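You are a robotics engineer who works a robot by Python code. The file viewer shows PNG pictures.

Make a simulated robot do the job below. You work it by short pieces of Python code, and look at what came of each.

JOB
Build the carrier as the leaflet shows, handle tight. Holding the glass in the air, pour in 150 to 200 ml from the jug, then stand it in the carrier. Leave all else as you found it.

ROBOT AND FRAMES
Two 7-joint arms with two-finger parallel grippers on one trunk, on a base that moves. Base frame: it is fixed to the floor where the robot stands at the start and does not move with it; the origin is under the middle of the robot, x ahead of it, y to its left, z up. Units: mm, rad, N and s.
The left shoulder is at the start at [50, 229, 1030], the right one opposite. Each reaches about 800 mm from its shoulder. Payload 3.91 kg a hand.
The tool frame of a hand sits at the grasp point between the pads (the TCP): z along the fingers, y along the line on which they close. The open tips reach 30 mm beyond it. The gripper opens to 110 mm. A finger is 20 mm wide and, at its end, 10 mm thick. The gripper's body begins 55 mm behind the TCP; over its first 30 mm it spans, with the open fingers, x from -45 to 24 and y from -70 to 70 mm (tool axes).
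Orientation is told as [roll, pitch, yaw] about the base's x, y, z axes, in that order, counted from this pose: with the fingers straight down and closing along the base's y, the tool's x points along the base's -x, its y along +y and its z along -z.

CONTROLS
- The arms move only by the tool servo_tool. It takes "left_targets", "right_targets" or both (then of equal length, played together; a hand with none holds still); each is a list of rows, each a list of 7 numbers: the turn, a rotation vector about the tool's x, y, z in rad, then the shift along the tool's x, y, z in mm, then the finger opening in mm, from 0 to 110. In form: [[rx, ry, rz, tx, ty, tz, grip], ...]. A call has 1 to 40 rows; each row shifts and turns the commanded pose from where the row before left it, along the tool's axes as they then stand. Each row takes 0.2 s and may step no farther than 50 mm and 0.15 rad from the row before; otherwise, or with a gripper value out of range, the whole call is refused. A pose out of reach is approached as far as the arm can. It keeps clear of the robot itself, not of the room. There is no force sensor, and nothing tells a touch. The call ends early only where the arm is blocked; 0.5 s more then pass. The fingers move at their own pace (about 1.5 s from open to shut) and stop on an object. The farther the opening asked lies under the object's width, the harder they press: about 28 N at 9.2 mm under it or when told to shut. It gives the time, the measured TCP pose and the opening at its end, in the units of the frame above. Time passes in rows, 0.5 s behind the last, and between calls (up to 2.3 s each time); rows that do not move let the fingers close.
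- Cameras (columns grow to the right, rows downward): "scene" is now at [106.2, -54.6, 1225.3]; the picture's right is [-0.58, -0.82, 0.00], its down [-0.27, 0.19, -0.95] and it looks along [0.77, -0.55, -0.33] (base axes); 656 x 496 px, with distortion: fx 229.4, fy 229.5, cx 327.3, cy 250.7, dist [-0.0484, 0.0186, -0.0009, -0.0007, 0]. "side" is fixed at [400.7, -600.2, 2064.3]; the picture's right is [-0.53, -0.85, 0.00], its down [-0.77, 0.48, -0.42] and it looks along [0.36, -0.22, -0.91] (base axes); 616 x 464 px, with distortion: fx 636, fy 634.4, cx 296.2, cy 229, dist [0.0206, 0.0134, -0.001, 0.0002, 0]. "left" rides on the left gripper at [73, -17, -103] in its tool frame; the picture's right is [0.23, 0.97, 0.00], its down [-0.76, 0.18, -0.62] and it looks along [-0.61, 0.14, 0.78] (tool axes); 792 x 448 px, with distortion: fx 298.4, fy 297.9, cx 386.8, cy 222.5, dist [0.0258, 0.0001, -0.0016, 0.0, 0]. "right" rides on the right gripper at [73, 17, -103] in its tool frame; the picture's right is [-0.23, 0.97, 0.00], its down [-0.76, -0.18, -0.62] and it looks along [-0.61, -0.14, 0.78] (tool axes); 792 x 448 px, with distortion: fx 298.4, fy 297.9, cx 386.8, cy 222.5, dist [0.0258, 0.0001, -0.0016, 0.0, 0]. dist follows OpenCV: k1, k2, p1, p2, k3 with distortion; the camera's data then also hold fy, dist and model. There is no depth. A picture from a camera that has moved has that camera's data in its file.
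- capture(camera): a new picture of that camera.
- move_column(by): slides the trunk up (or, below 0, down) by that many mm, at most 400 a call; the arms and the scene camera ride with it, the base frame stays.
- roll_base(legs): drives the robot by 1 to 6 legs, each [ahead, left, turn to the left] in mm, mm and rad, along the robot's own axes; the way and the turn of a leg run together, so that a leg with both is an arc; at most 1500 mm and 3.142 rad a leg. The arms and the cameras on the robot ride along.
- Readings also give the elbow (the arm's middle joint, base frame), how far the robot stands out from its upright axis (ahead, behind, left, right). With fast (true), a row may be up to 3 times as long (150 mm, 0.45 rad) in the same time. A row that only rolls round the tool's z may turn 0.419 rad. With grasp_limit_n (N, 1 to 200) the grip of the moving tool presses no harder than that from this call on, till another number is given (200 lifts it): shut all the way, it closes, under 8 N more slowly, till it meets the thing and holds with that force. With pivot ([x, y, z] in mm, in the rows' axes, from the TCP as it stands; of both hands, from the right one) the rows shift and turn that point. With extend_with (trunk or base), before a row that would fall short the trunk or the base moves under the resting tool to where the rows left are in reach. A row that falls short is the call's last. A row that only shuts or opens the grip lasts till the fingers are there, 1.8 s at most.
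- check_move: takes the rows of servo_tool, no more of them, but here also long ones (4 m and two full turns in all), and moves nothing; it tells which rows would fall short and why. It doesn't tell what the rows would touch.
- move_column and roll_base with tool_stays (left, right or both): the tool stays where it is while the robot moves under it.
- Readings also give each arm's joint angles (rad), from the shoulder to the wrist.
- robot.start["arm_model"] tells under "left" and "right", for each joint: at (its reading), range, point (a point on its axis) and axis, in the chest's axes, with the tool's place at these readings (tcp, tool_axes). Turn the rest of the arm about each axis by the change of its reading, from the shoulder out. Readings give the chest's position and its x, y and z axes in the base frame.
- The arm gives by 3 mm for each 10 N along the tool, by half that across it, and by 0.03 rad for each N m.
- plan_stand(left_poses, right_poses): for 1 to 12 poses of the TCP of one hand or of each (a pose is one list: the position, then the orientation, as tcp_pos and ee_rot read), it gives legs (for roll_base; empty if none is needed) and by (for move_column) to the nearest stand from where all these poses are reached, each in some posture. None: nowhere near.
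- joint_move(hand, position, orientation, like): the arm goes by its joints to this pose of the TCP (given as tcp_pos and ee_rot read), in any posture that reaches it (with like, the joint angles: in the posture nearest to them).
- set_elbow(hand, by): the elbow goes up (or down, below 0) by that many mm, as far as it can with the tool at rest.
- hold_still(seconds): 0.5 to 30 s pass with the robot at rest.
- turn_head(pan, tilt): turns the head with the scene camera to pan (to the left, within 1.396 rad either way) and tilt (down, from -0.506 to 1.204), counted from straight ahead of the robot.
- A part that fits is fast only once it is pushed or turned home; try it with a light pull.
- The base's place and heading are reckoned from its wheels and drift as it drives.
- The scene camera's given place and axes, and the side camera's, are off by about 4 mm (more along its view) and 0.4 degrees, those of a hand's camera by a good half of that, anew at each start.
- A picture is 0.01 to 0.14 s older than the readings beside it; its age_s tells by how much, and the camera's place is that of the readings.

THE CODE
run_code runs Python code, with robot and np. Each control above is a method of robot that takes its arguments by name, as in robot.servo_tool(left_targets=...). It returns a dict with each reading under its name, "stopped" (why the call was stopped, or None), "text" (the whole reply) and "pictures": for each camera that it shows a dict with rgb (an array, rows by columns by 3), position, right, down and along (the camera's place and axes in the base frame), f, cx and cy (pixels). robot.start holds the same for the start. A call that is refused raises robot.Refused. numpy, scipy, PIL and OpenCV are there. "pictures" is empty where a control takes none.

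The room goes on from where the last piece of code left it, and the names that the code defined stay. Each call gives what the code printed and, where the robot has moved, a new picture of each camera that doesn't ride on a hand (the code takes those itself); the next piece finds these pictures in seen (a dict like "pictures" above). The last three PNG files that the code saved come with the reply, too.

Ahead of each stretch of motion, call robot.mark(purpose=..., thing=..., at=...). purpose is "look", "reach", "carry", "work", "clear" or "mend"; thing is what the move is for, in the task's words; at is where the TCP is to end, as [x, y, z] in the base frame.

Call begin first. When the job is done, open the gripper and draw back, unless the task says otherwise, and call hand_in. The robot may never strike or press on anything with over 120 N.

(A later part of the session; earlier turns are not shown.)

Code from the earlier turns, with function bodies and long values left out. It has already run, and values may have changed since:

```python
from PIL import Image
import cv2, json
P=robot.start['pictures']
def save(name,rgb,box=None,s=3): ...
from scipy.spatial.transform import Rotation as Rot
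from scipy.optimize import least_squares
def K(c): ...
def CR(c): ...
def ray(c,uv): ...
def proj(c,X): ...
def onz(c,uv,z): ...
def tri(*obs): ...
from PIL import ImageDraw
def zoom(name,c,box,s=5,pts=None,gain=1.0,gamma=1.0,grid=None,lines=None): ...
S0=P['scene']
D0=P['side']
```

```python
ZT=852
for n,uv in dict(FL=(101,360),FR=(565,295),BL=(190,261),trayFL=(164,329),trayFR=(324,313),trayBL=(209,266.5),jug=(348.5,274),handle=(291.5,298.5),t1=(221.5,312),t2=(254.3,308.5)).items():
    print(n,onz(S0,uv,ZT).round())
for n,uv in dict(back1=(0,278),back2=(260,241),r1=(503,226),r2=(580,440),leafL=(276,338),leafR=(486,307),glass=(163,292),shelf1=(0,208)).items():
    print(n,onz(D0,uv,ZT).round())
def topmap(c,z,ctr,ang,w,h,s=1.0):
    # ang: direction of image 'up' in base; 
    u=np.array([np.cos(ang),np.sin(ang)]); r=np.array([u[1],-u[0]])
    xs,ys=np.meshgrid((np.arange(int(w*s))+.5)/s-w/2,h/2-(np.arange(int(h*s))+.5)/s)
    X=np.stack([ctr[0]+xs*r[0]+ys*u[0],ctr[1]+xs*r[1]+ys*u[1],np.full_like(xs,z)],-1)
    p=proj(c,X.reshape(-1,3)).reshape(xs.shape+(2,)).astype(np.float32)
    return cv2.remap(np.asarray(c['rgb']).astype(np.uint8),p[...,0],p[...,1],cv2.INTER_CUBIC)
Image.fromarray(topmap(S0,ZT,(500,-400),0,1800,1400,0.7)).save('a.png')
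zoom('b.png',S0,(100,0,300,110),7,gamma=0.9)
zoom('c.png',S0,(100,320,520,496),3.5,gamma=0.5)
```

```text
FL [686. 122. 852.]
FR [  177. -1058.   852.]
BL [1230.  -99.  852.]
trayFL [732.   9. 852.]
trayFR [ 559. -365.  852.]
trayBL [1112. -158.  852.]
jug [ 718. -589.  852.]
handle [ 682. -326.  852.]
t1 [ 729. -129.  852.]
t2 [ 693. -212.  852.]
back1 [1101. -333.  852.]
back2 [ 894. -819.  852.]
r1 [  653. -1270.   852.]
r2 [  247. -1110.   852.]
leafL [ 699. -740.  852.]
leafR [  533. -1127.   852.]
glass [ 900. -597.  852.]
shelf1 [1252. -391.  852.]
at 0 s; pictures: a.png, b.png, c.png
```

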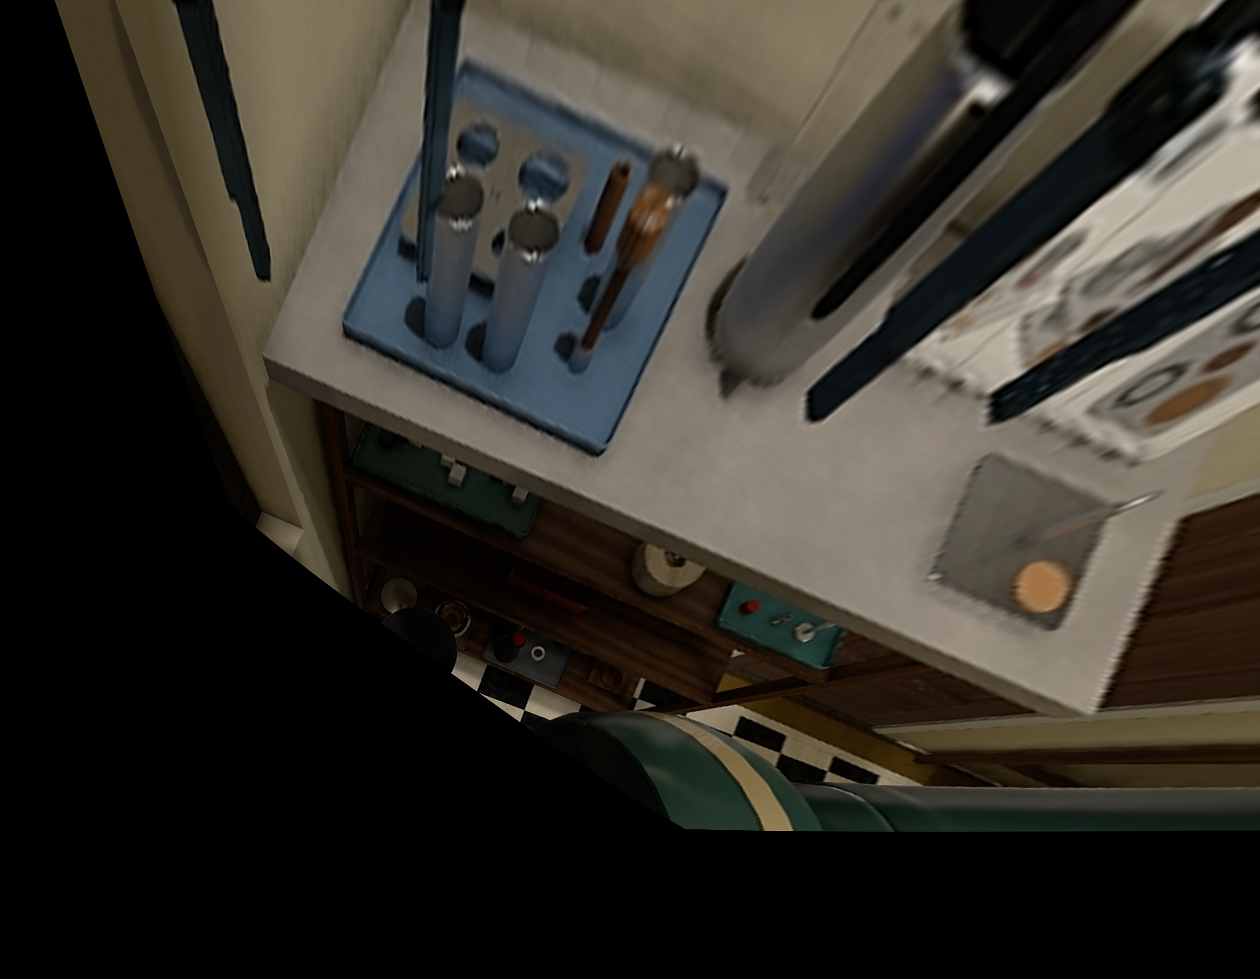

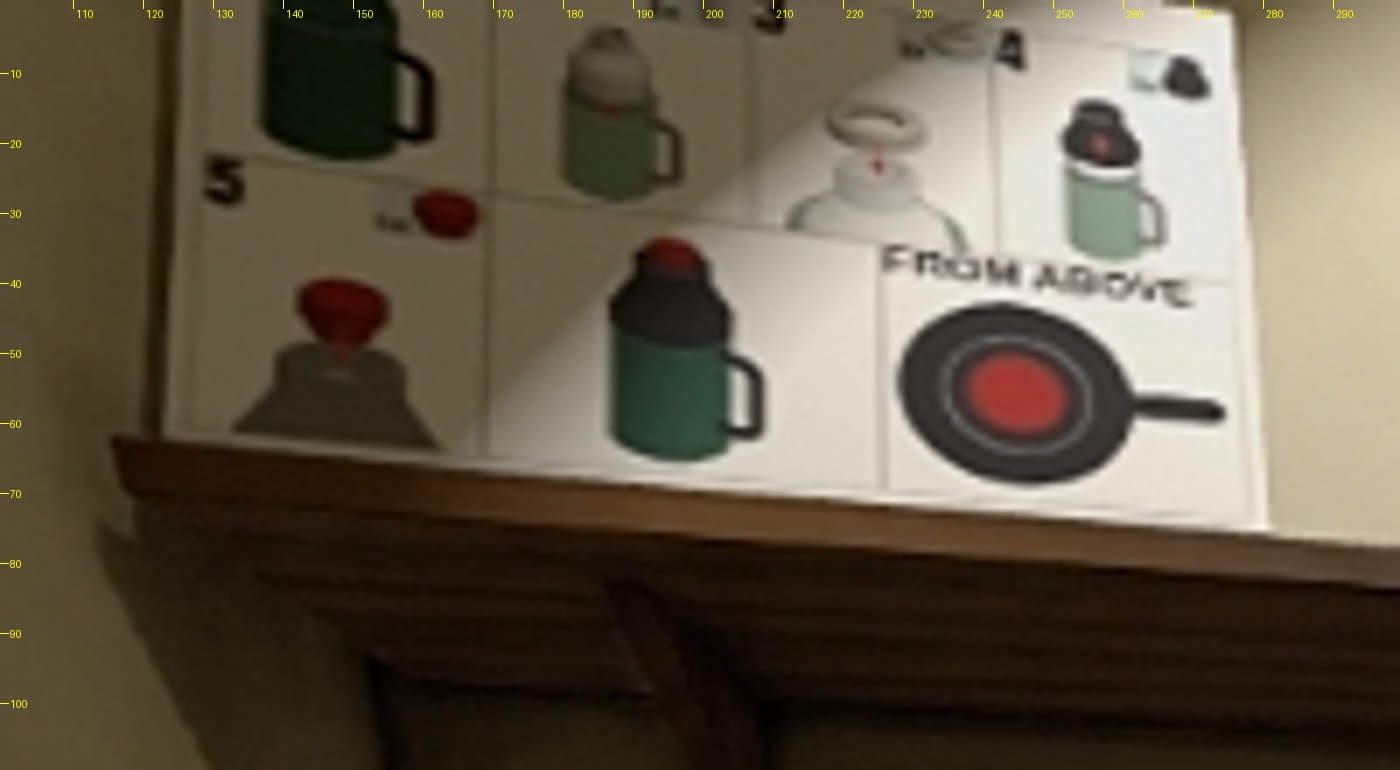

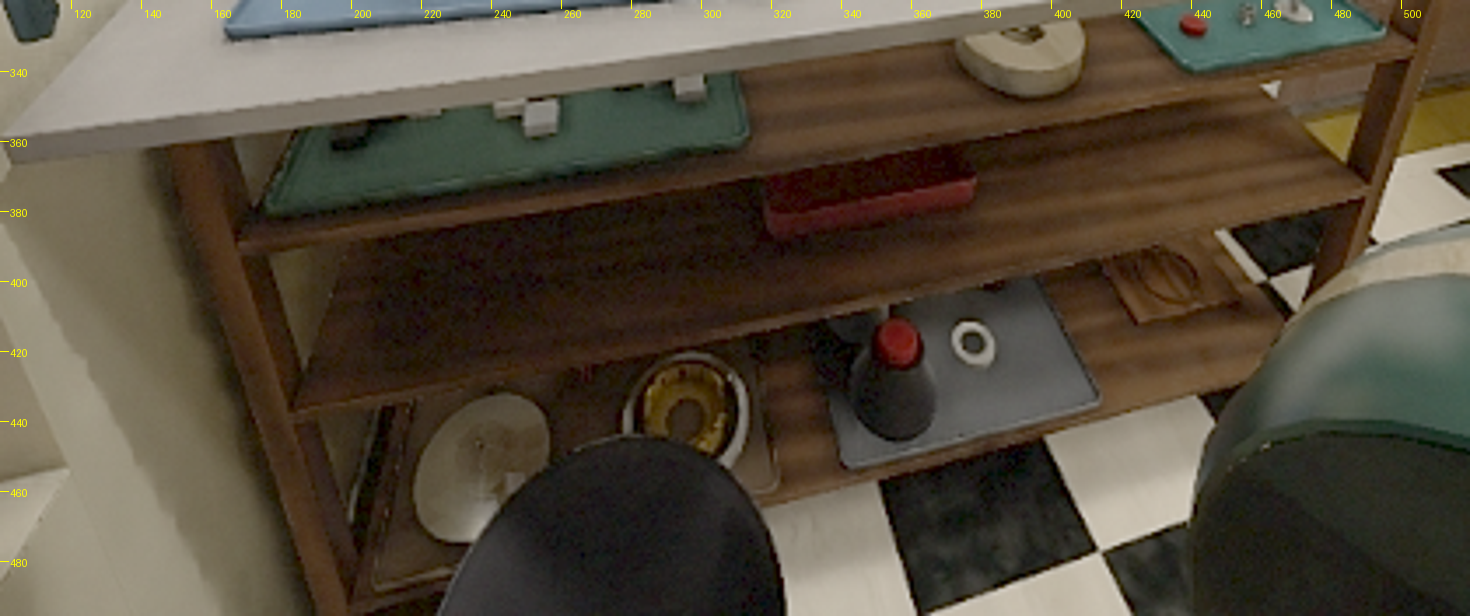

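```python
A0=-0.405
def toT(p):
    p=np.array(p,float); c,s=np.cos(A0),np.sin(A0); q=p.copy()
    q[...,0]=c*p[...,0]+s*p[...,1]; q[...,1]=-s*p[...,0]+c*p[...,1]; return q
def frT(p):
    p=np.array(p,float); c,s=np.cos(A0),np.sin(A0); q=p.copy()
    q[...,0]=c*p[...,0]-s*p[...,1]; q[...,1]=s*p[...,0]+c*p[...,1]; return q
L0=P['left'];R0=P['right']
# bin rim
rimR=np.array([(862,130),(880,205),(955,248),(1050,210),(1098,110),(1075,30),(900,40)])/2
rimL=np.array([(533,20),(560,100),(620,158),(690,177),(760,150),(795,80)])/2
rimS=np.array([(226,494),(240,467),(262,449),(285,444),(308,456),(322,480)])
for z in (200,250,300,350,400):
    out=[]
    for c,r in((R0,rimR),(L0,rimL),(S0,rimS)):
        X=toT(onz(c,r,z)); f=least_squares(lambda p:np.hypot(X[:,0]-p[0],X[:,1]-p[1])-p[2],[X[:,0].mean(),X[:,1].mean(),100]).x
        out.append(f.round())
    print(z,out)
print('table FL corner',toT(tri((S0,(101,360)),(L0,(451,255)),(R0,(786,238)))[0]))
print('tray FL',toT(tri((S0,(164,328)),(L0,(370,258)),(R0,(692,266)))[0]))
print('tray FR',toT(tri((S0,(324,313)),(L0,(3,57)),(R0,(443,224)))[0]))
print('leg R foot', toT(onz(R0,(178,56),100)), 'lowest shelf',toT(tri((S0,(395,280)),(R0,(280,83)))[0]))
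print('grey tray corner',tri((S0,(413,435)),(R0,(280,82))), toT(tri((S0,(413,435)),(R0,(280,82)))[0]))
print('shelf leaflet corner',tri((S0,(411,88)),(D0,(333,145))),toT(tri((S0,(411,88)),(D0,(333,145)))[0]))
for n,p in dict(post=(421,-942.5,923),jug=(718,-589,0),FR=(177,-1058,0)).items(): print(n,toT(p).round())
```

```text
200 [array([530.,  92., 169.]), array([531.,  62., 175.]), array([575.,  77., 167.])]
250 [array([522.,  76., 161.]), array([524.,  65., 166.]), array([553.,  72., 159.])]
300 [array([515.,  59., 152.]), array([516.,  69., 157.]), array([530.,  68., 150.])]
350 [array([508.,  42., 143.]), array([509.,  72., 147.]), array([508.,  64., 142.])]
400 [array([501.,  25., 135.]), array([502.,  76., 138.]), array([486.,  60., 134.])]
table FL corner [579.72923928 380.6150406  851.2       ]
tray FL [645.19595219 283.99372049 864.1       ]
tray FR [ 637.91178874 -110.92429754  855.8       ]
leg R foot [ 686.99338403 -859.07800768  100.        ] lowest shelf [ 445.19456181 -243.59091144 1042.8       ]
grey tray corner (array([ 439.9, -784.2,   83.4]), [array([1.2, 0.5]), array([1.3, 1.3])]) [ 713.3026564  -547.43124717   83.4       ]
shelf leaflet corner (array([ 683.2, -820.3, 1503.9]), [array([0.4, 0. ]), array([-1.1, -0.4])]) [ 951.14434688 -484.74607931 1503.9       ]
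post [ 758. -700.  923.]
jug [ 892. -258.    0.]
FR [ 580. -903.    0.]
at 0 s; pictures: none, as the robot has not moved
```

```python
robot.mark(purpose="look",thing="floor on the way to the table",at=robot.start['left_tcp_pos'])
r=robot.turn_head(pan=-1.0,tilt=1.1)
print(r['text'])
S1=r['pictures']['scene']
zoom('a.png',S1,(0,0,656,496),2,gamma=0.6)
```

```text
clock: 1.5
left_tcp_pos: [480.9, -19.1, 1052.8]
left_ee_rot: [0.001, 0.001, 0.001]
left_grip_width: 110.1
left_joint angles: [1.934, 0.056, -1.405, 1.101, -1.318, 1.892, -2.023]
left_elbow: [340.3, 230.3, 1143.1]
right_tcp_pos: [333.8, -388.7, 1085.0]
right_ee_rot: [-0.001, -0.001, -0.003]
right_grip_width: 109.8
right_joint angles: [-0.003, 2.065, 0.459, 1.813, -0.962, 1.836, -2.697]
right_elbow: [69.1, -501.6, 1186.7]
trunk travel left (down, up): [-250.0, 253.0]
robot x, y, heading: [-0.3, -2.4, 0.0]
stands out: [526.0, 295.0, 295.0, 569.0]
chest position: [-0.9, 0.4, 1029.5]
chest axes: [[1.0, 0.0, 0.0], [0.0, 1.0, 0.0], [0.0, 0.0, 1.0]]
head pan, tilt: [-1.002, 1.098]
Traceback (most recent call last):
  File "code7", line 5, in <module>
    S1=r['pictures']['scene']
       ~~~~~~~~~~~~~^^^^^^^^^
KeyError: 'scene'
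at 2 s; pictures: scene, side
```

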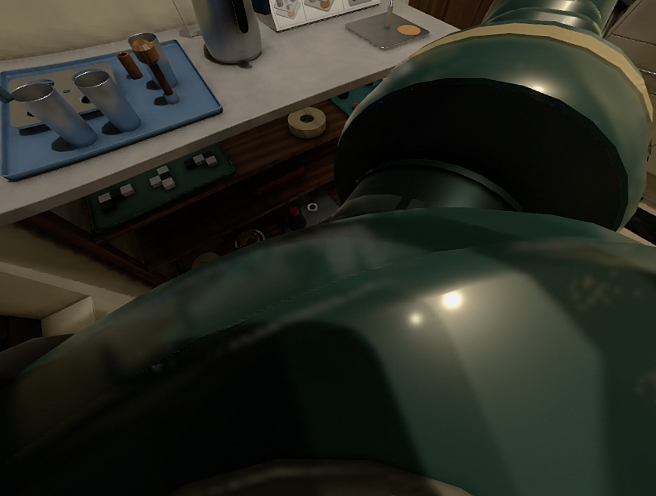

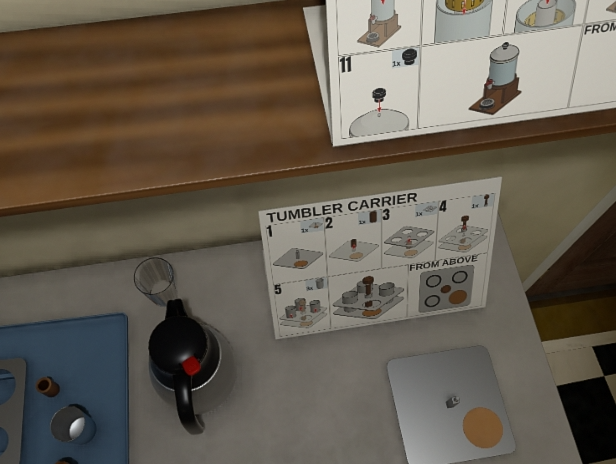

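```python
S1=seen['scene']
zoom('a.png',S1,(0,20,240,190),6,gamma=0.7)
m1=topmap(R0,0,frT((300,-300)),A0,2000,1400,0.6); m2=topmap(L0,0,frT((300,-300)),A0,2000,1400,0.6); 
im=Image.fromarray(np.vstack([m1,m2])); d=ImageDraw.Draw(im)
for off in (0,840):
  for (x,y) in ((0,0),(40,-300),(320,-400)):
    u=(1000-(y+300))*0.6; v=(700-(x-300))*0.6+off; d.ellipse([u-177,v-177,u+177,v+177],outline=(255,0,0))
im.save('b.png')
print(toT(onz(R0,np.array([(0,0),(200,0),(400,0),(600,0)]),0)).round())
print(robot.plan_stand(left_poses=[list(frT((900,165,890)))+[0,0,0],list(frT((758,-700,950)))+[0,0,-1.2]]))
```

```text
[[  660. -1403.     0.]
 [  538.  -807.     0.]
 [  424.  -190.     0.]
 [  323.   429.     0.]]
{'stopped': None, 'text': 'legs: [[150.0, -525.0, 0.0], [0.0, 0.0, -1.047]]\nby: 100.0', 'legs': [[150.0, -525.0, 0.0], [0.0, 0.0, -1.047]], 'by': 100.0, 'pictures': {}}
at 2 s; pictures: scene, side, a.png, b.png
```

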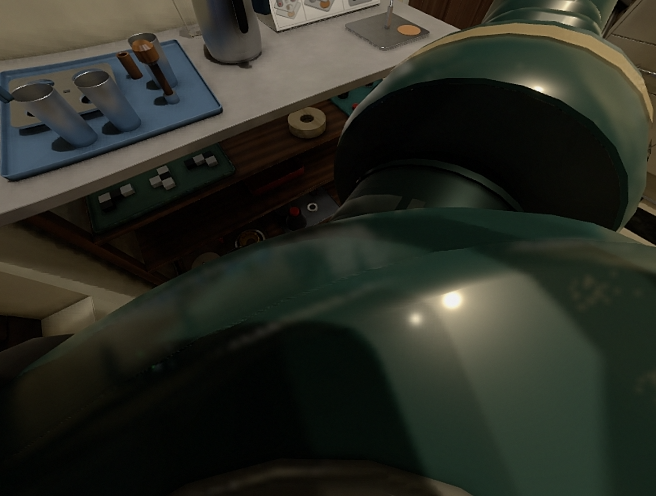

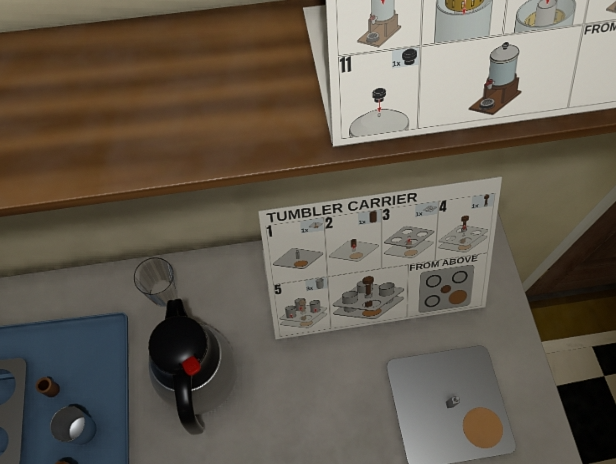

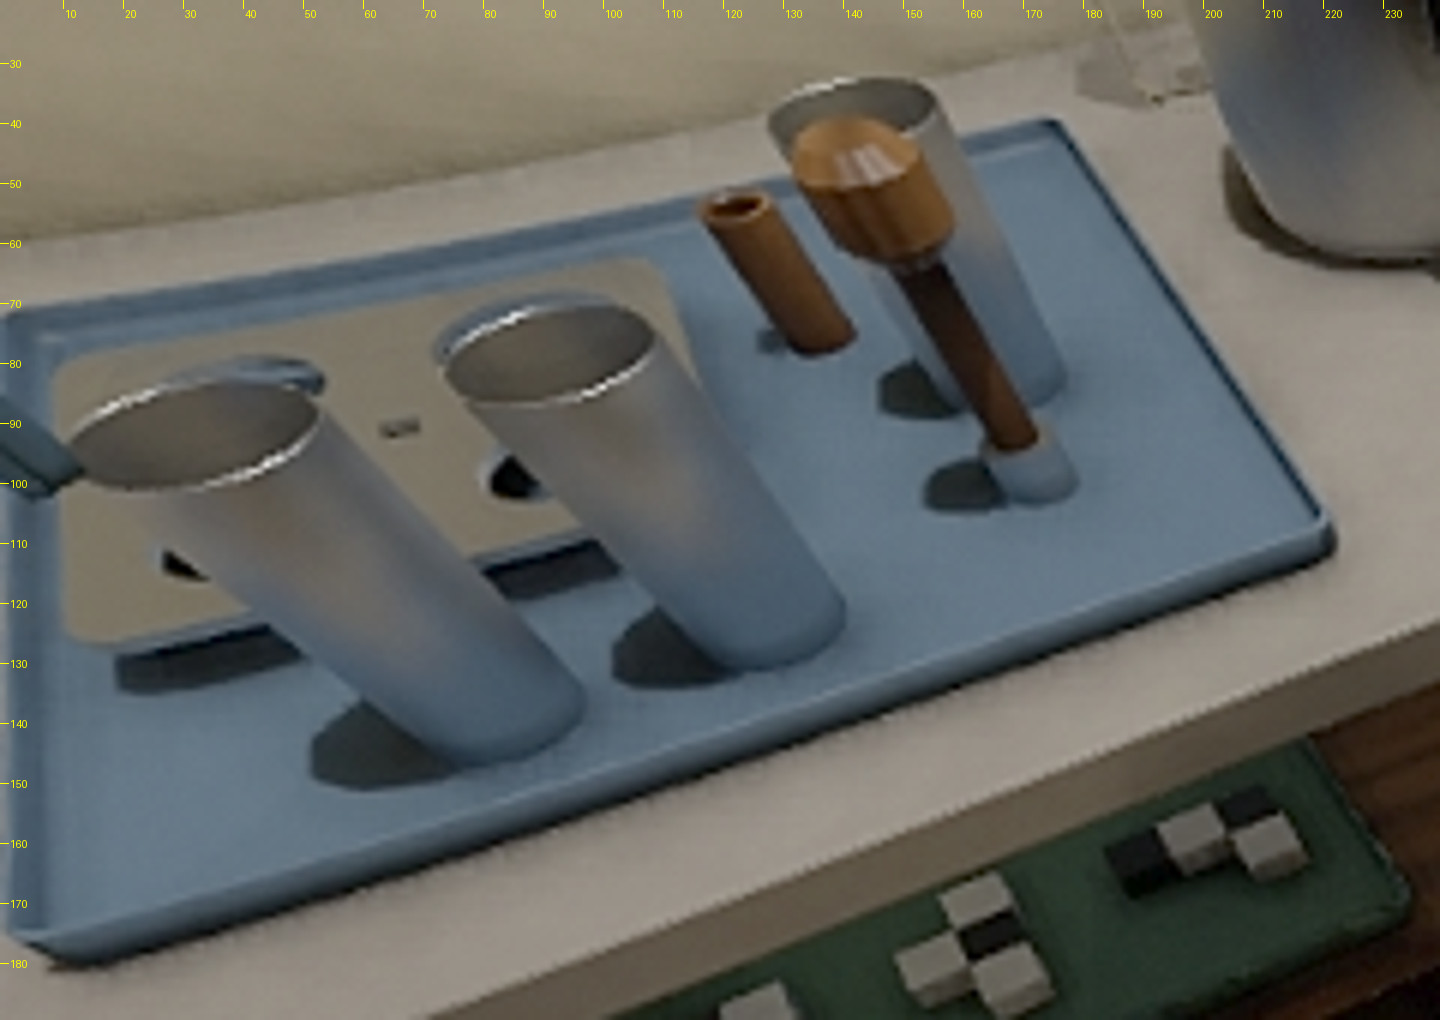

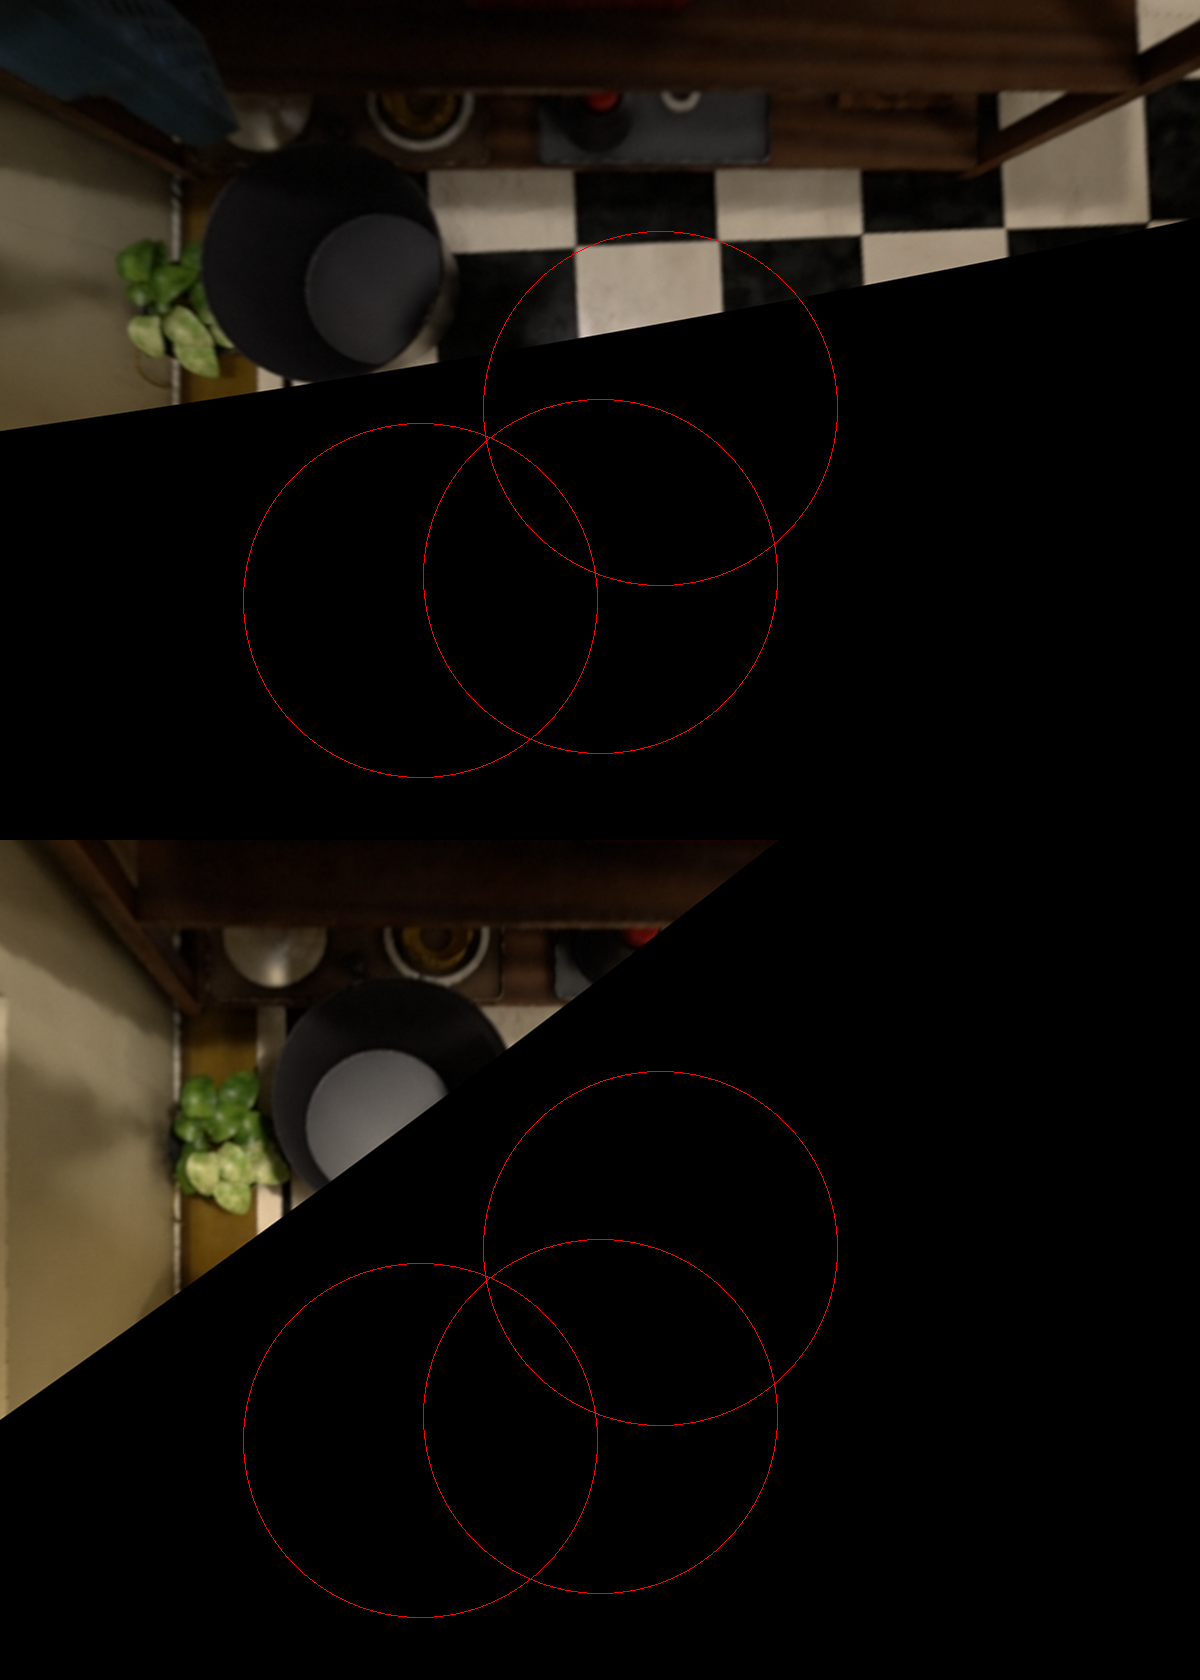

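```python
print('plate BR corner',toT(tri((S1,(107.5,63)),(S0,(263,268.3)),(D0,(24,359.5)))[0]))
for z in (874,880):
    print(z,'centre',toT(onz(S1,(66,90.7),z)).round(),toT(onz(S0,(232.4,280),z)).round(),'FL',toT(onz(S1,(10,127),z)).round(),'BL',toT(onz(S1,(8,79),z)).round(),'BR',toT(onz(S1,(108,62),z)).round(),toT(onz(D0,(25.5,357),z)).round())
a=topmap(S0,878,frT((900,120)),A0,400,400,1.6); b=topmap(S1,878,frT((900,120)),A0,400,400,1.6); c=topmap(D0,878,frT((900,120)),A0,400,400,1.6)
Image.fromarray(np.hstack([a,b,c])).save('a.png')
a=topmap(D0,857,frT((760,-700)),A0,300,300,3)
Image.fromarray(a).save('b.png')
# average several side pictures for a sharper leaflet
ims=[robot.capture(camera='side')['pictures']['side']['rgb'].astype(float) for i in range(8)]
Dav=dict(D0); Dav['rgb']=np.mean(ims,0)
src=np.float32([(259,211),(501,177),(486,307),(276,338)]); dst=np.float32([(0,0),(1680,0),(1680,1120),(0,1120)])
w=cv2.warpPerspective(np.clip(Dav['rgb']*1.5,0,255).astype(np.uint8),cv2.getPerspectiveTransform(src,dst),(1680,1120),flags=cv2.INTER_LANCZOS4)
Image.fromarray(w).save('c.png')
```

```text
plate BR corner [959.59391916  61.25324736 875.1       ]
874 centre [868. 154. 874.] [882. 162. 874.] FL [778. 257. 874.] BL [972. 249. 874.] BR [957.  52. 874.] [965.  65. 874.]
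880 centre [852. 151. 880.] [869. 160. 880.] FL [763. 251. 880.] BL [953. 243. 880.] BR [939.  50. 880.] [963.  63. 880.]
at 2 s; pictures: a.png, b.png, c.png
```

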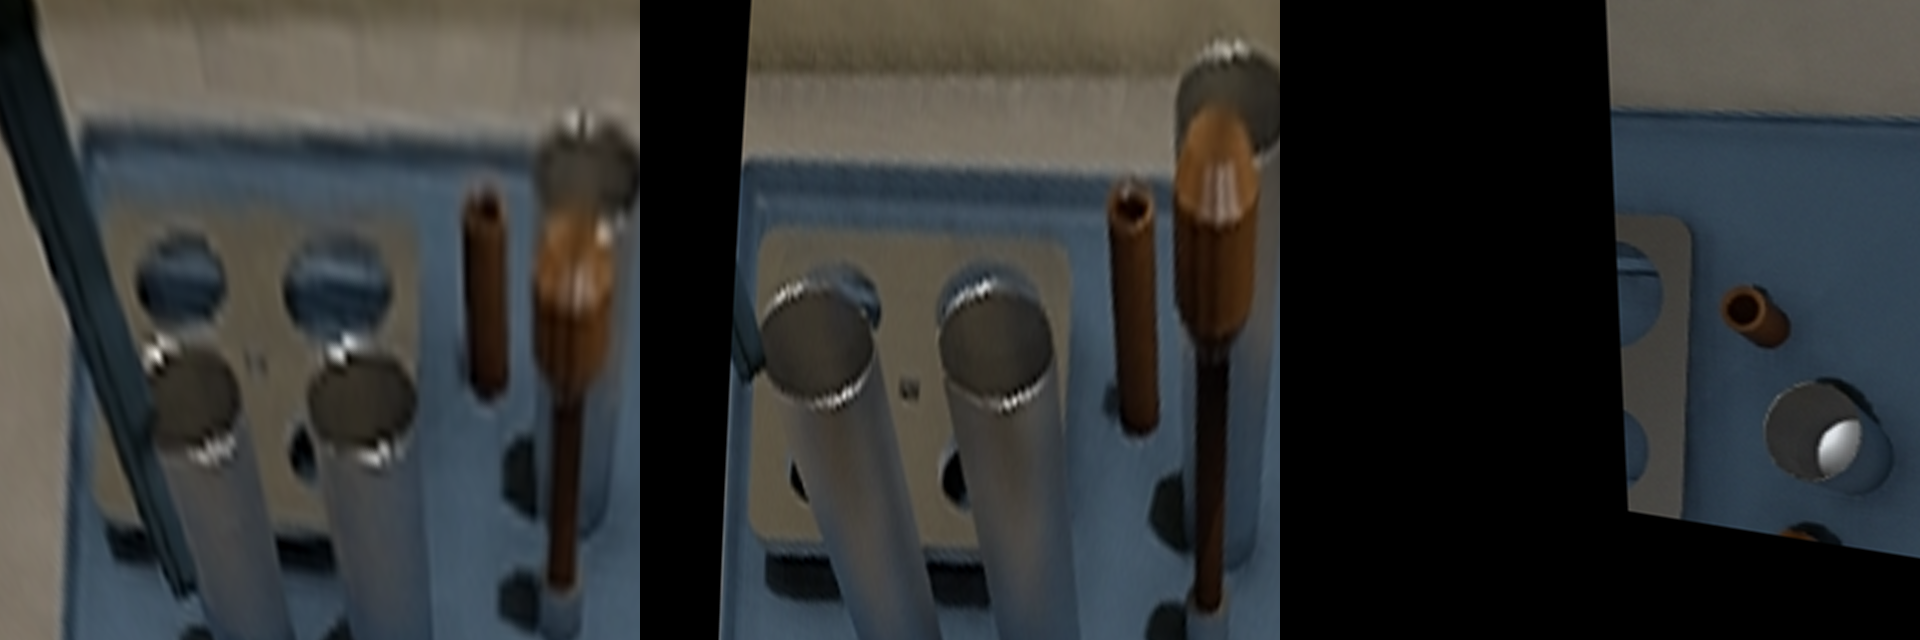

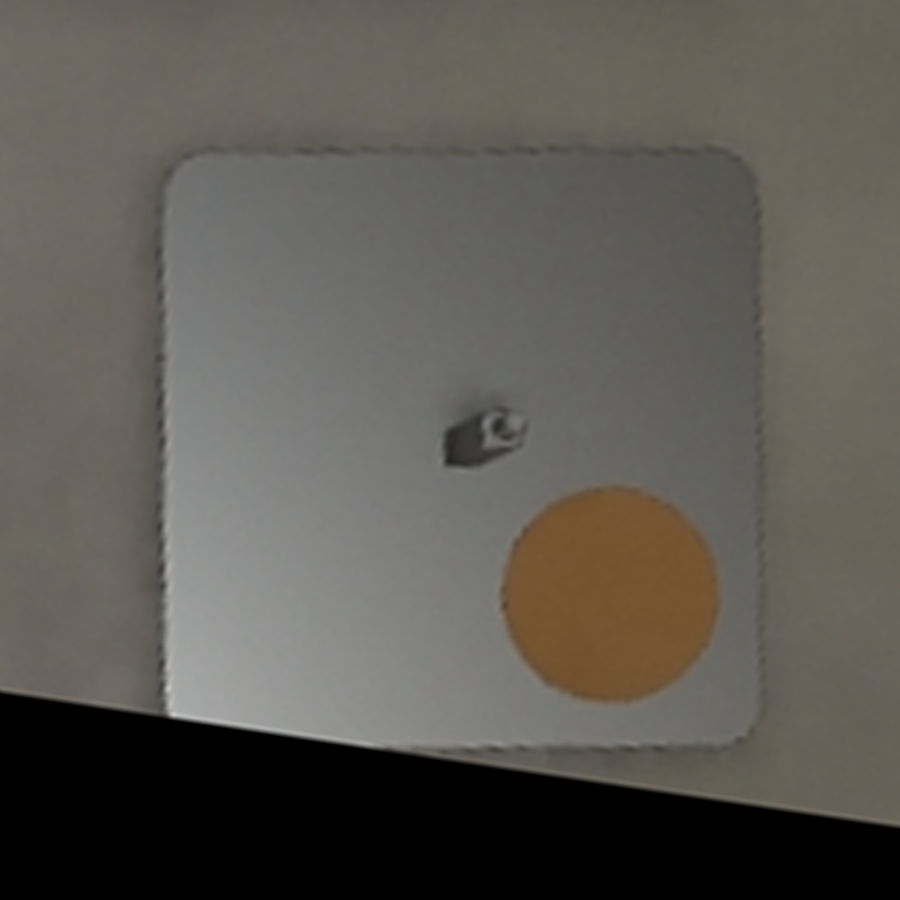

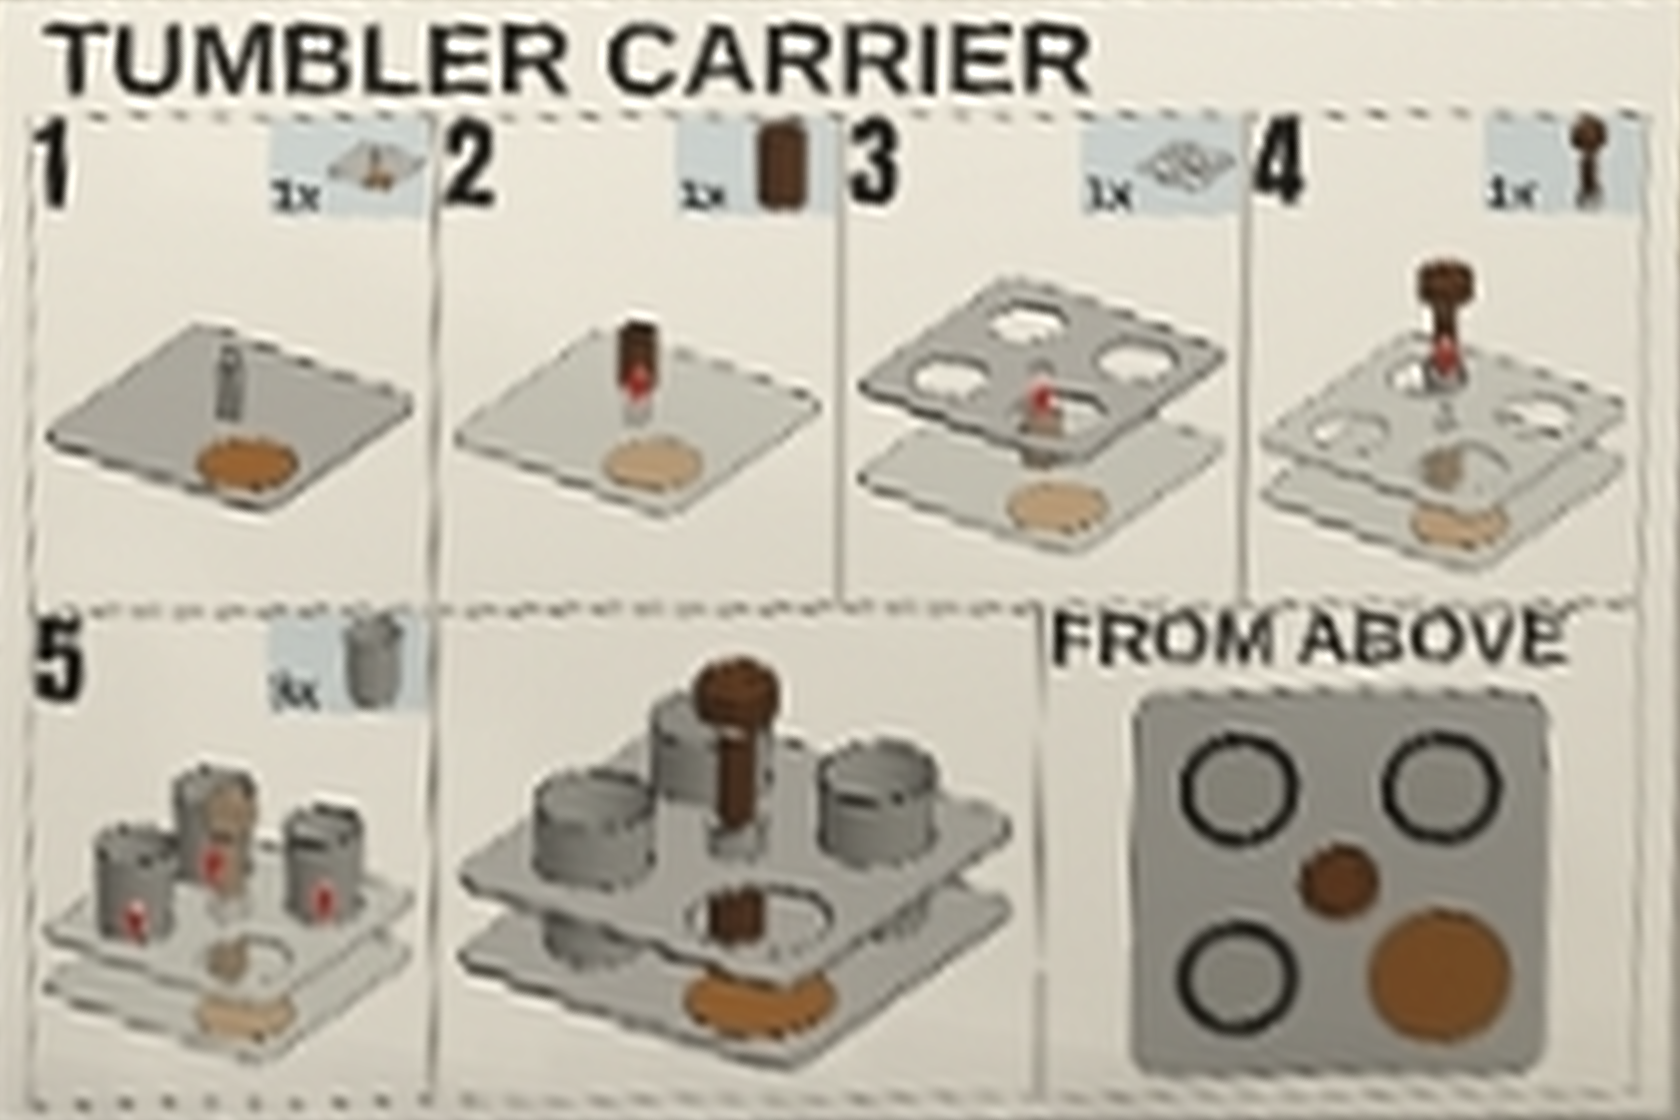

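```python
from scipy.spatial.transform import Slerp
from scipy.interpolate import CubicSpline, PchipInterpolator
RZ0=np.diag([-1.,1,-1])
def Rof(rpy): return Rot.from_euler('xyz',rpy).as_matrix()@RZ0
def rpyof(R): return Rot.from_matrix(R@RZ0).as_euler('xyz')
def Rz(a): return Rot.from_rotvec([0,0,a]).as_matrix()
def Ry(a): return Rot.from_rotvec([0,a,0]).as_matrix()
def Rx(a): return Rot.from_rotvec([a,0,0]).as_matrix()
deg=np.pi/180
def RT(yaw,tilt=0,roll=0):
    # yaw in table frame (deg); tilt: fingers swung forward (deg) ; roll about tool z
    return Rz(A0+yaw*deg)@Ry(-tilt*deg)@RZ0@Rz(roll*deg)
AM=robot.start['arm_model']
def fk(hand,q,pts=False):
    m=AM[hand]; R=np.eye(3); t=np.zeros(3); out=[]
    for i in range(7):
        a=np.array(m['axis'][i]);a=a/np.linalg.norm(a);p=np.array(m['point'][i])
        out.append(R@p+t)
        Ri=Rot.from_rotvec(a*(q[i]-m['at'][i])).as_matrix()
        t=R@(p-Ri@p)+t; R=R@Ri
    T=R@np.array(m['tcp'])+t; RR=R@np.array(m['tool_axes']).T
    return (T,RR,np.array(out)) if pts else (T,RR)
def rows_from(poses,grips):
    rows=[]
    for (p0,R0_),(p1,R1_),g in zip(poses[:-1],poses[1:],grips):
        rows.append([float(x) for x in np.r_[Rot.from_matrix(R0_.T@R1_).as_rotvec(),R0_.T@(p1-p0),g]])
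    return rows
st=robot.capture(camera='scene')
print(st.keys())
def test_stand(cx,cy,th,up,way,hand='left'):
    # way: list of (T-pos, yawT, tilt)
    h=A0+th; c=frT((cx,cy,up)); Rb=Rz(h)
    poses=[(np.array(robot.start[hand+'_tcp_pos']),Rof(robot.start[hand+'_ee_rot']))]
    for p,y,t in way: poses.append((Rb.T@(frT(p)-c),Rb.T@RT(y,t)))
    rows=rows_from(poses,[110]*len(way))
    return robot.check_move(**{hand+'_targets':rows})
way=[((780,-500,1200),0,0),((800,-260,1200),45,0),((850,-50,1150),80,0),((899,16,1000),90,0),((899,16,895),90,0),((899,16,1000),90,0),((850,-50,1180),80,0),((800,-260,1200),45,0),((780,-500,1180),0,0),((759,-703,1000),0,0),((759,-703,895),0,0)]
r=test_stand(335,-440,-0.52,100,way); print(r)
```

```text
dict_keys(['stopped', 'text', 'taken', 'pictures'])
{'stopped': None, 'text': 'left hand would fall short: row 2, 3, 4, 5, 6, 7, 8 (row 2: joint 1, 6 at its end (1 is at the shoulder); short by 10.0 mm and 0.035 rad; another posture of the arm reaches the last pose; with extend_with the robot looks for a place from which the rows are in reach)', 'left hand would fall short': 'row 2, 3, 4, 5, 6, 7, 8 (row 2: joint 1, 6 at its end (1 is at the shoulder); short by 10.0 mm and 0.035 rad; another posture of the arm reaches the last pose; with extend_with the robot looks for a place from which the rows are in reach)', 'pictures': {}}
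at 2 s; pictures: scene, side
```

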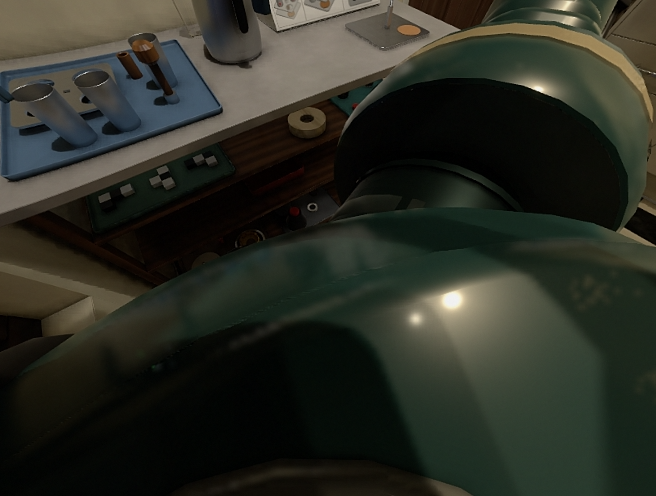

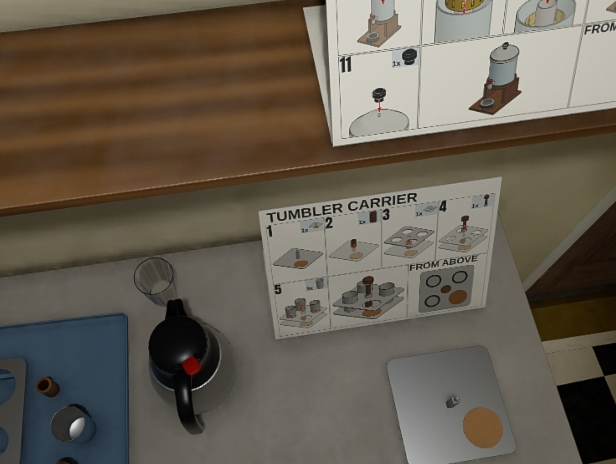

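```python
def short(r):
    t=r['text']; return t[:170]
def swing(p,y,zmid=1170):
    return [((740,-480,zmid),0,0),((780,-260,zmid),45,0),((830,-60,zmid-30),75,0),((p[0],p[1],1020),y,0),(p,y,0),((p[0],p[1],1020),y,0),((830,-60,zmid-30),75,0),((780,-260,zmid),45,0),((740,-480,zmid),y-90,0),((759,-703,1000),y-90,0),((759,-703,895),y-90,0)]
for (cx,cy,th) in ((335,-440,-0.52),(350,-460,-0.4),(320,-420,-0.64)):
  for up in (150,200,250):
    print(cx,cy,th,up)
    for n,p,y in (('spacer',(899,16,895),90),('plate',(872,160,890),135),('tum1',(721,169,940),90)):
        print('   ',n,short(test_stand(cx,cy,th,up,swing(p,y))))
```

```text
335 -440 -0.52 150
    spacer left hand would fall short: row 3, 4, 5, 6, 7, 8 (row 3: joint 1, 6 at its end (1 is at the shoulder); short by 200.0 mm and 0.506 rad; another posture of the arm reaches
    plate left hand would fall short: row 3, 4, 5, 6, 7, 8 (row 3: joint 1, 6 at its end (1 is at the shoulder); short by 200.0 mm and 0.506 rad; another posture of the arm reaches
    tum1 left hand would fall short: row 3, 4, 5, 6, 7, 8 (row 3: joint 1, 6 at its end (1 is at the shoulder); short by 200.0 mm and 0.506 rad; another posture of the arm reaches
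335 -440 -0.52 200
    spacer every row is in reach
    plate every row is in reach
    tum1 every row is in reach
335 -440 -0.52 250
    spacer every row is in reach
    plate every row is in reach
    tum1 every row is in reach
350 -460 -0.4 150
    spacer left hand would fall short: row 3, 4, 5, 10, 11 (row 3: joint 1, 6 at its end (1 is at the shoulder); short by 149.0 mm and 0.367 rad; another posture of the arm reaches 
    plate left hand would fall short: row 3, 4, 5, 6, 7, 8 (row 3: joint 1, 6 at its end (1 is at the shoulder); short by 149.0 mm and 0.367 rad; another posture of the arm reaches
    tum1 left hand would fall short: row 3, 4, 5, 6, 7, 8 (row 3: joint 1, 6 at its end (1 is at the shoulder); short by 149.0 mm and 0.367 rad; another posture of the arm reaches
350 -460 -0.4 200
    spacer every row is in reach
    plate every row is in reach
    tum1 every row is in reach
350 -460 -0.4 250
    spacer every row is in reach
    plate every row is in reach
    tum1 every row is in reach
320 -420 -0.64 150
    spacer left hand would fall short: row 2, 3, 4, 5, 6, 7, 8 (row 2: joint 1, 6 at its end (1 is at the shoulder); short by 32.0 mm and 0.105 rad; another posture of the arm reach
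    plate left hand would fall short: row 2, 3, 4, 5, 6, 7, 8 (row 2: joint 1, 6 at its end (1 is at the shoulder); short by 32.0 mm and 0.105 rad; another posture of the arm reach
    tum1 left hand would fall short: row 2, 3, 4, 5, 6, 7, 8 (row 2: joint 1, 6 at its end (1 is at the shoulder); short by 32.0 mm and 0.105 rad; another posture of the arm reach
320 -420 -0.64 200
    spacer every row is in reach
    plate every row is in reach
    tum1 every row is in reach
320 -420 -0.64 250
    spacer every row is in reach
    plate every row is in reach
    tum1 every row is in reach
at 2 s; pictures: scene, side
```

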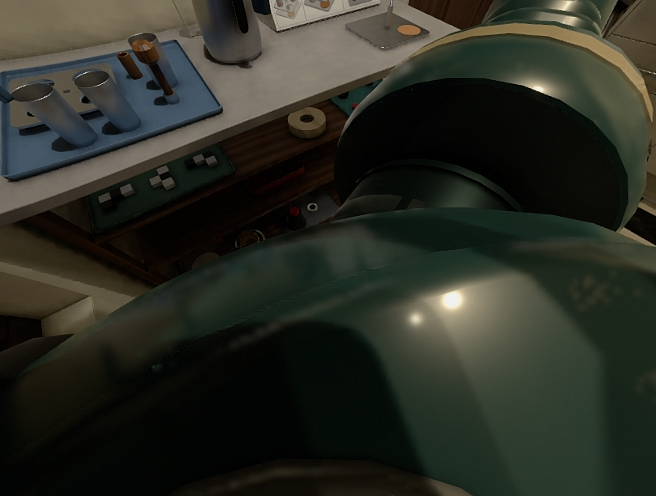

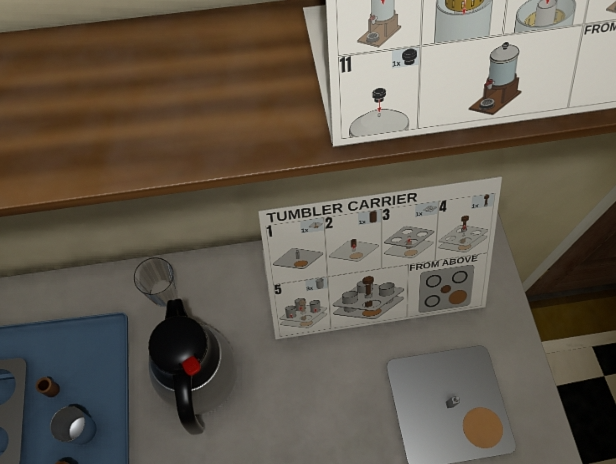

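```python
print('shelf edge',toT(onz(D0,np.array([(0,208),(300,163),(610,121)]),1503)).round())
print('jug handle low',toT(tri((S0,(358,267)),(D0,(197,428)))[0]),'handle top',toT(tri((S0,(357,227)),(D0,(186,418)))[0]),'lid',toT(tri((S0,(349.5,212)),(D0,(177,344)))[0]))
print('leaflet top L',toT(tri((S0,(370,198.3)),(D0,(259,211)))[0]))
print('knob',toT(tri((S0,(290.3,268)),(L0,(5,245)))[0]), tri((S0,(291.5,299)),(L0,(93,190))),toT(tri((S0,(291.5,299)),(L0,(93,190)))[0]))
for (cx,cy,th,up) in ((335,-440,-0.52,220),(335,-440,-0.52,250),(340,-440,-0.5,230),(335,-430,-0.55,230)):
    print(cx,cy,th,up)
    w=[((740,-480,1170),0,0),((780,-260,1170),45,0),((830,-60,1140),75,0),((880,165,1000),135,0),((880,165,885),135,0),((880,165,1000),135,0),((830,-60,1160),100,0),((780,-260,1170),70,0),((740,-480,1170),45,0),((759,-703,1000),45,0),((759,-703,895),45,0)]
    print('  plate',short(test_stand(cx,cy,th,up,w)))
    w=[((740,-480,1170),0,0),((740,-260,1170),45,0),((755,-31,1080),70,0),((755,-31,950),70,0),((755,-31,1120),70,0),((730,-140,1210),60,0),((715,-260,1210),45,0),((720,-400,1210),10,0),((759,-703,1100),-20,0),((759,-703,1000),-20,0)]
    print('  handle',short(test_stand(cx,cy,th,up,w)))
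    w=[((740,-480,1170),0,0),((740,-260,1170),45,0),((721,169,1080),90,0),((721,169,940),90,0),((721,169,1120),90,0),((730,-140,1200),60,0),((715,-260,1200),45,0),((720,-400,1200),10,0),((808,-752,1080),-45,0),((808,-752,935),-45,0)]
    print('  tumbler',short(test_stand(cx,cy,th,up,w)))
```

```text
shelf edge [[ 929. -149. 1503.]
 [ 935. -449. 1503.]
 [ 935. -778. 1503.]]
jug handle low [ 776.86226155 -250.79000494  930.6       ] handle top [ 776.17907593 -247.1660213  1063.5       ] lid [ 882.49828475 -250.76544303 1093.6       ]
leaflet top L [1080.48579474 -406.01387583 1116.6       ]
knob [736.13350137 -31.17127146 959.8       ] (array([ 670.5, -320.7,  857.8]), [array([ 0. , -0.1]), array([ 0.3, -0.1])]) [742.61997375 -30.56655994 857.8       ]
335 -440 -0.52 220
  plate every row is in reach
  handle every row is in reach
  tumbler every row is in reach
335 -440 -0.52 250
  plate left hand would fall short: row 5 (row 5: the arm is stretched; short by 8.0 mm and 0.0 rad; another posture of the arm reaches the last pose; with extend_with the robot 
  handle every row is in reach
  tumbler every row is in reach
340 -440 -0.5 230
  plate every row is in reach
  handle every row is in reach
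  tumbler every row is in reach
335 -430 -0.55 230
  plate every row is in reach
  handle every row is in reach
  tumbler every row is in reach
at 2 s; pictures: scene, side
```

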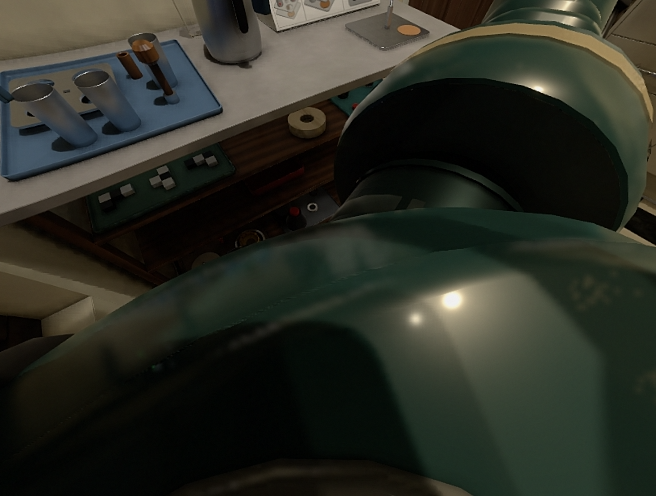

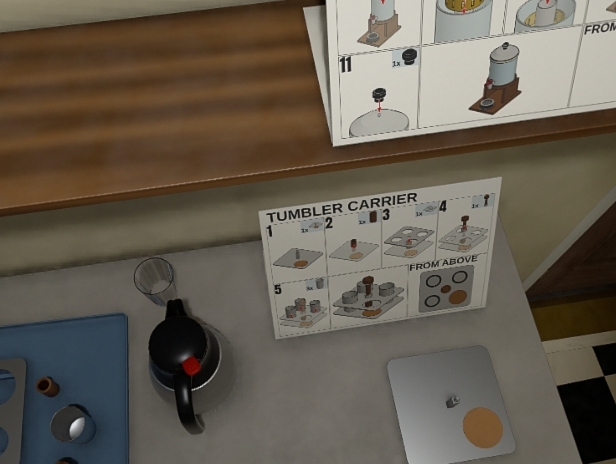

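```python
def leg(a,b):
    # a,b = (x,y,heading) base frame -> twist leg
    d=Rz(-a[2])[:2,:2]@(np.array(b[:2])-a[:2]); w=b[2]-a[2]
    if abs(w)<1e-6: return [float(d[0]),float(d[1]),0.]
    V=np.array([[np.sin(w),-(1-np.cos(w))],[1-np.cos(w),np.sin(w)]])/w
    v=np.linalg.solve(V,d); return [float(v[0]),float(v[1]),float(w)]
a=np.array(robot.start['robot x, y, heading']); b=np.r_[frT((70,-340)),-0.45]; c=np.r_[frT((338,-432)),A0-0.53]
legs=[leg(a,b),leg(b,c)]; print(legs,c)
robot.mark(purpose="reach",thing="stand at the table for the carrier's parts",at=[float(x) for x in frT((743,-690,1273))])
r=robot.move_column(by=220); print(r['stopped'])
r=robot.roll_base(legs=legs); print(r['stopped'])
r=robot.turn_head(pan=0.4,tilt=0.8); print(r['text'])
ST=r
```

```text
[[7.821816215096938, -347.5575911040034, -0.45], [285.88097485474077, -12.351699951066891, -0.48500000000000004]] [ 140.44050576 -530.23057658   -0.935     ]
None
None
clock: 12.3
left_tcp_pos: [410.4, -924.9, 1273.6]
left_ee_rot: [-0.001, 0.0, -0.932]
left_grip_width: 110.1
left_joint angles: [1.937, 0.054, -1.403, 1.098, -1.318, 1.895, -2.025]
left_elbow: [523.6, -662.2, 1360.9]
right_tcp_pos: [24.2, -1027.5, 1305.0]
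right_ee_rot: [0.002, -0.001, -0.935]
right_grip_width: 109.8
right_joint angles: [-0.003, 2.07, 0.461, 1.806, -0.958, 1.84, -2.7]
right_elbow: [-219.7, -875.8, 1404.0]
trunk travel left (down, up): [-468.0, 35.0]
robot x, y, heading: [135.1, -527.4, -0.934]
stands out: [526.0, 295.0, 295.0, 568.0]
chest position: [138.2, -527.1, 1247.6]
chest axes: [[0.5944, -0.8041, 0.0], [0.8041, 0.5944, 0.0], [0.0, 0.0, 1.0]]
head pan, tilt: [0.4, 0.799]
at 12 s; pictures: scene, side
```

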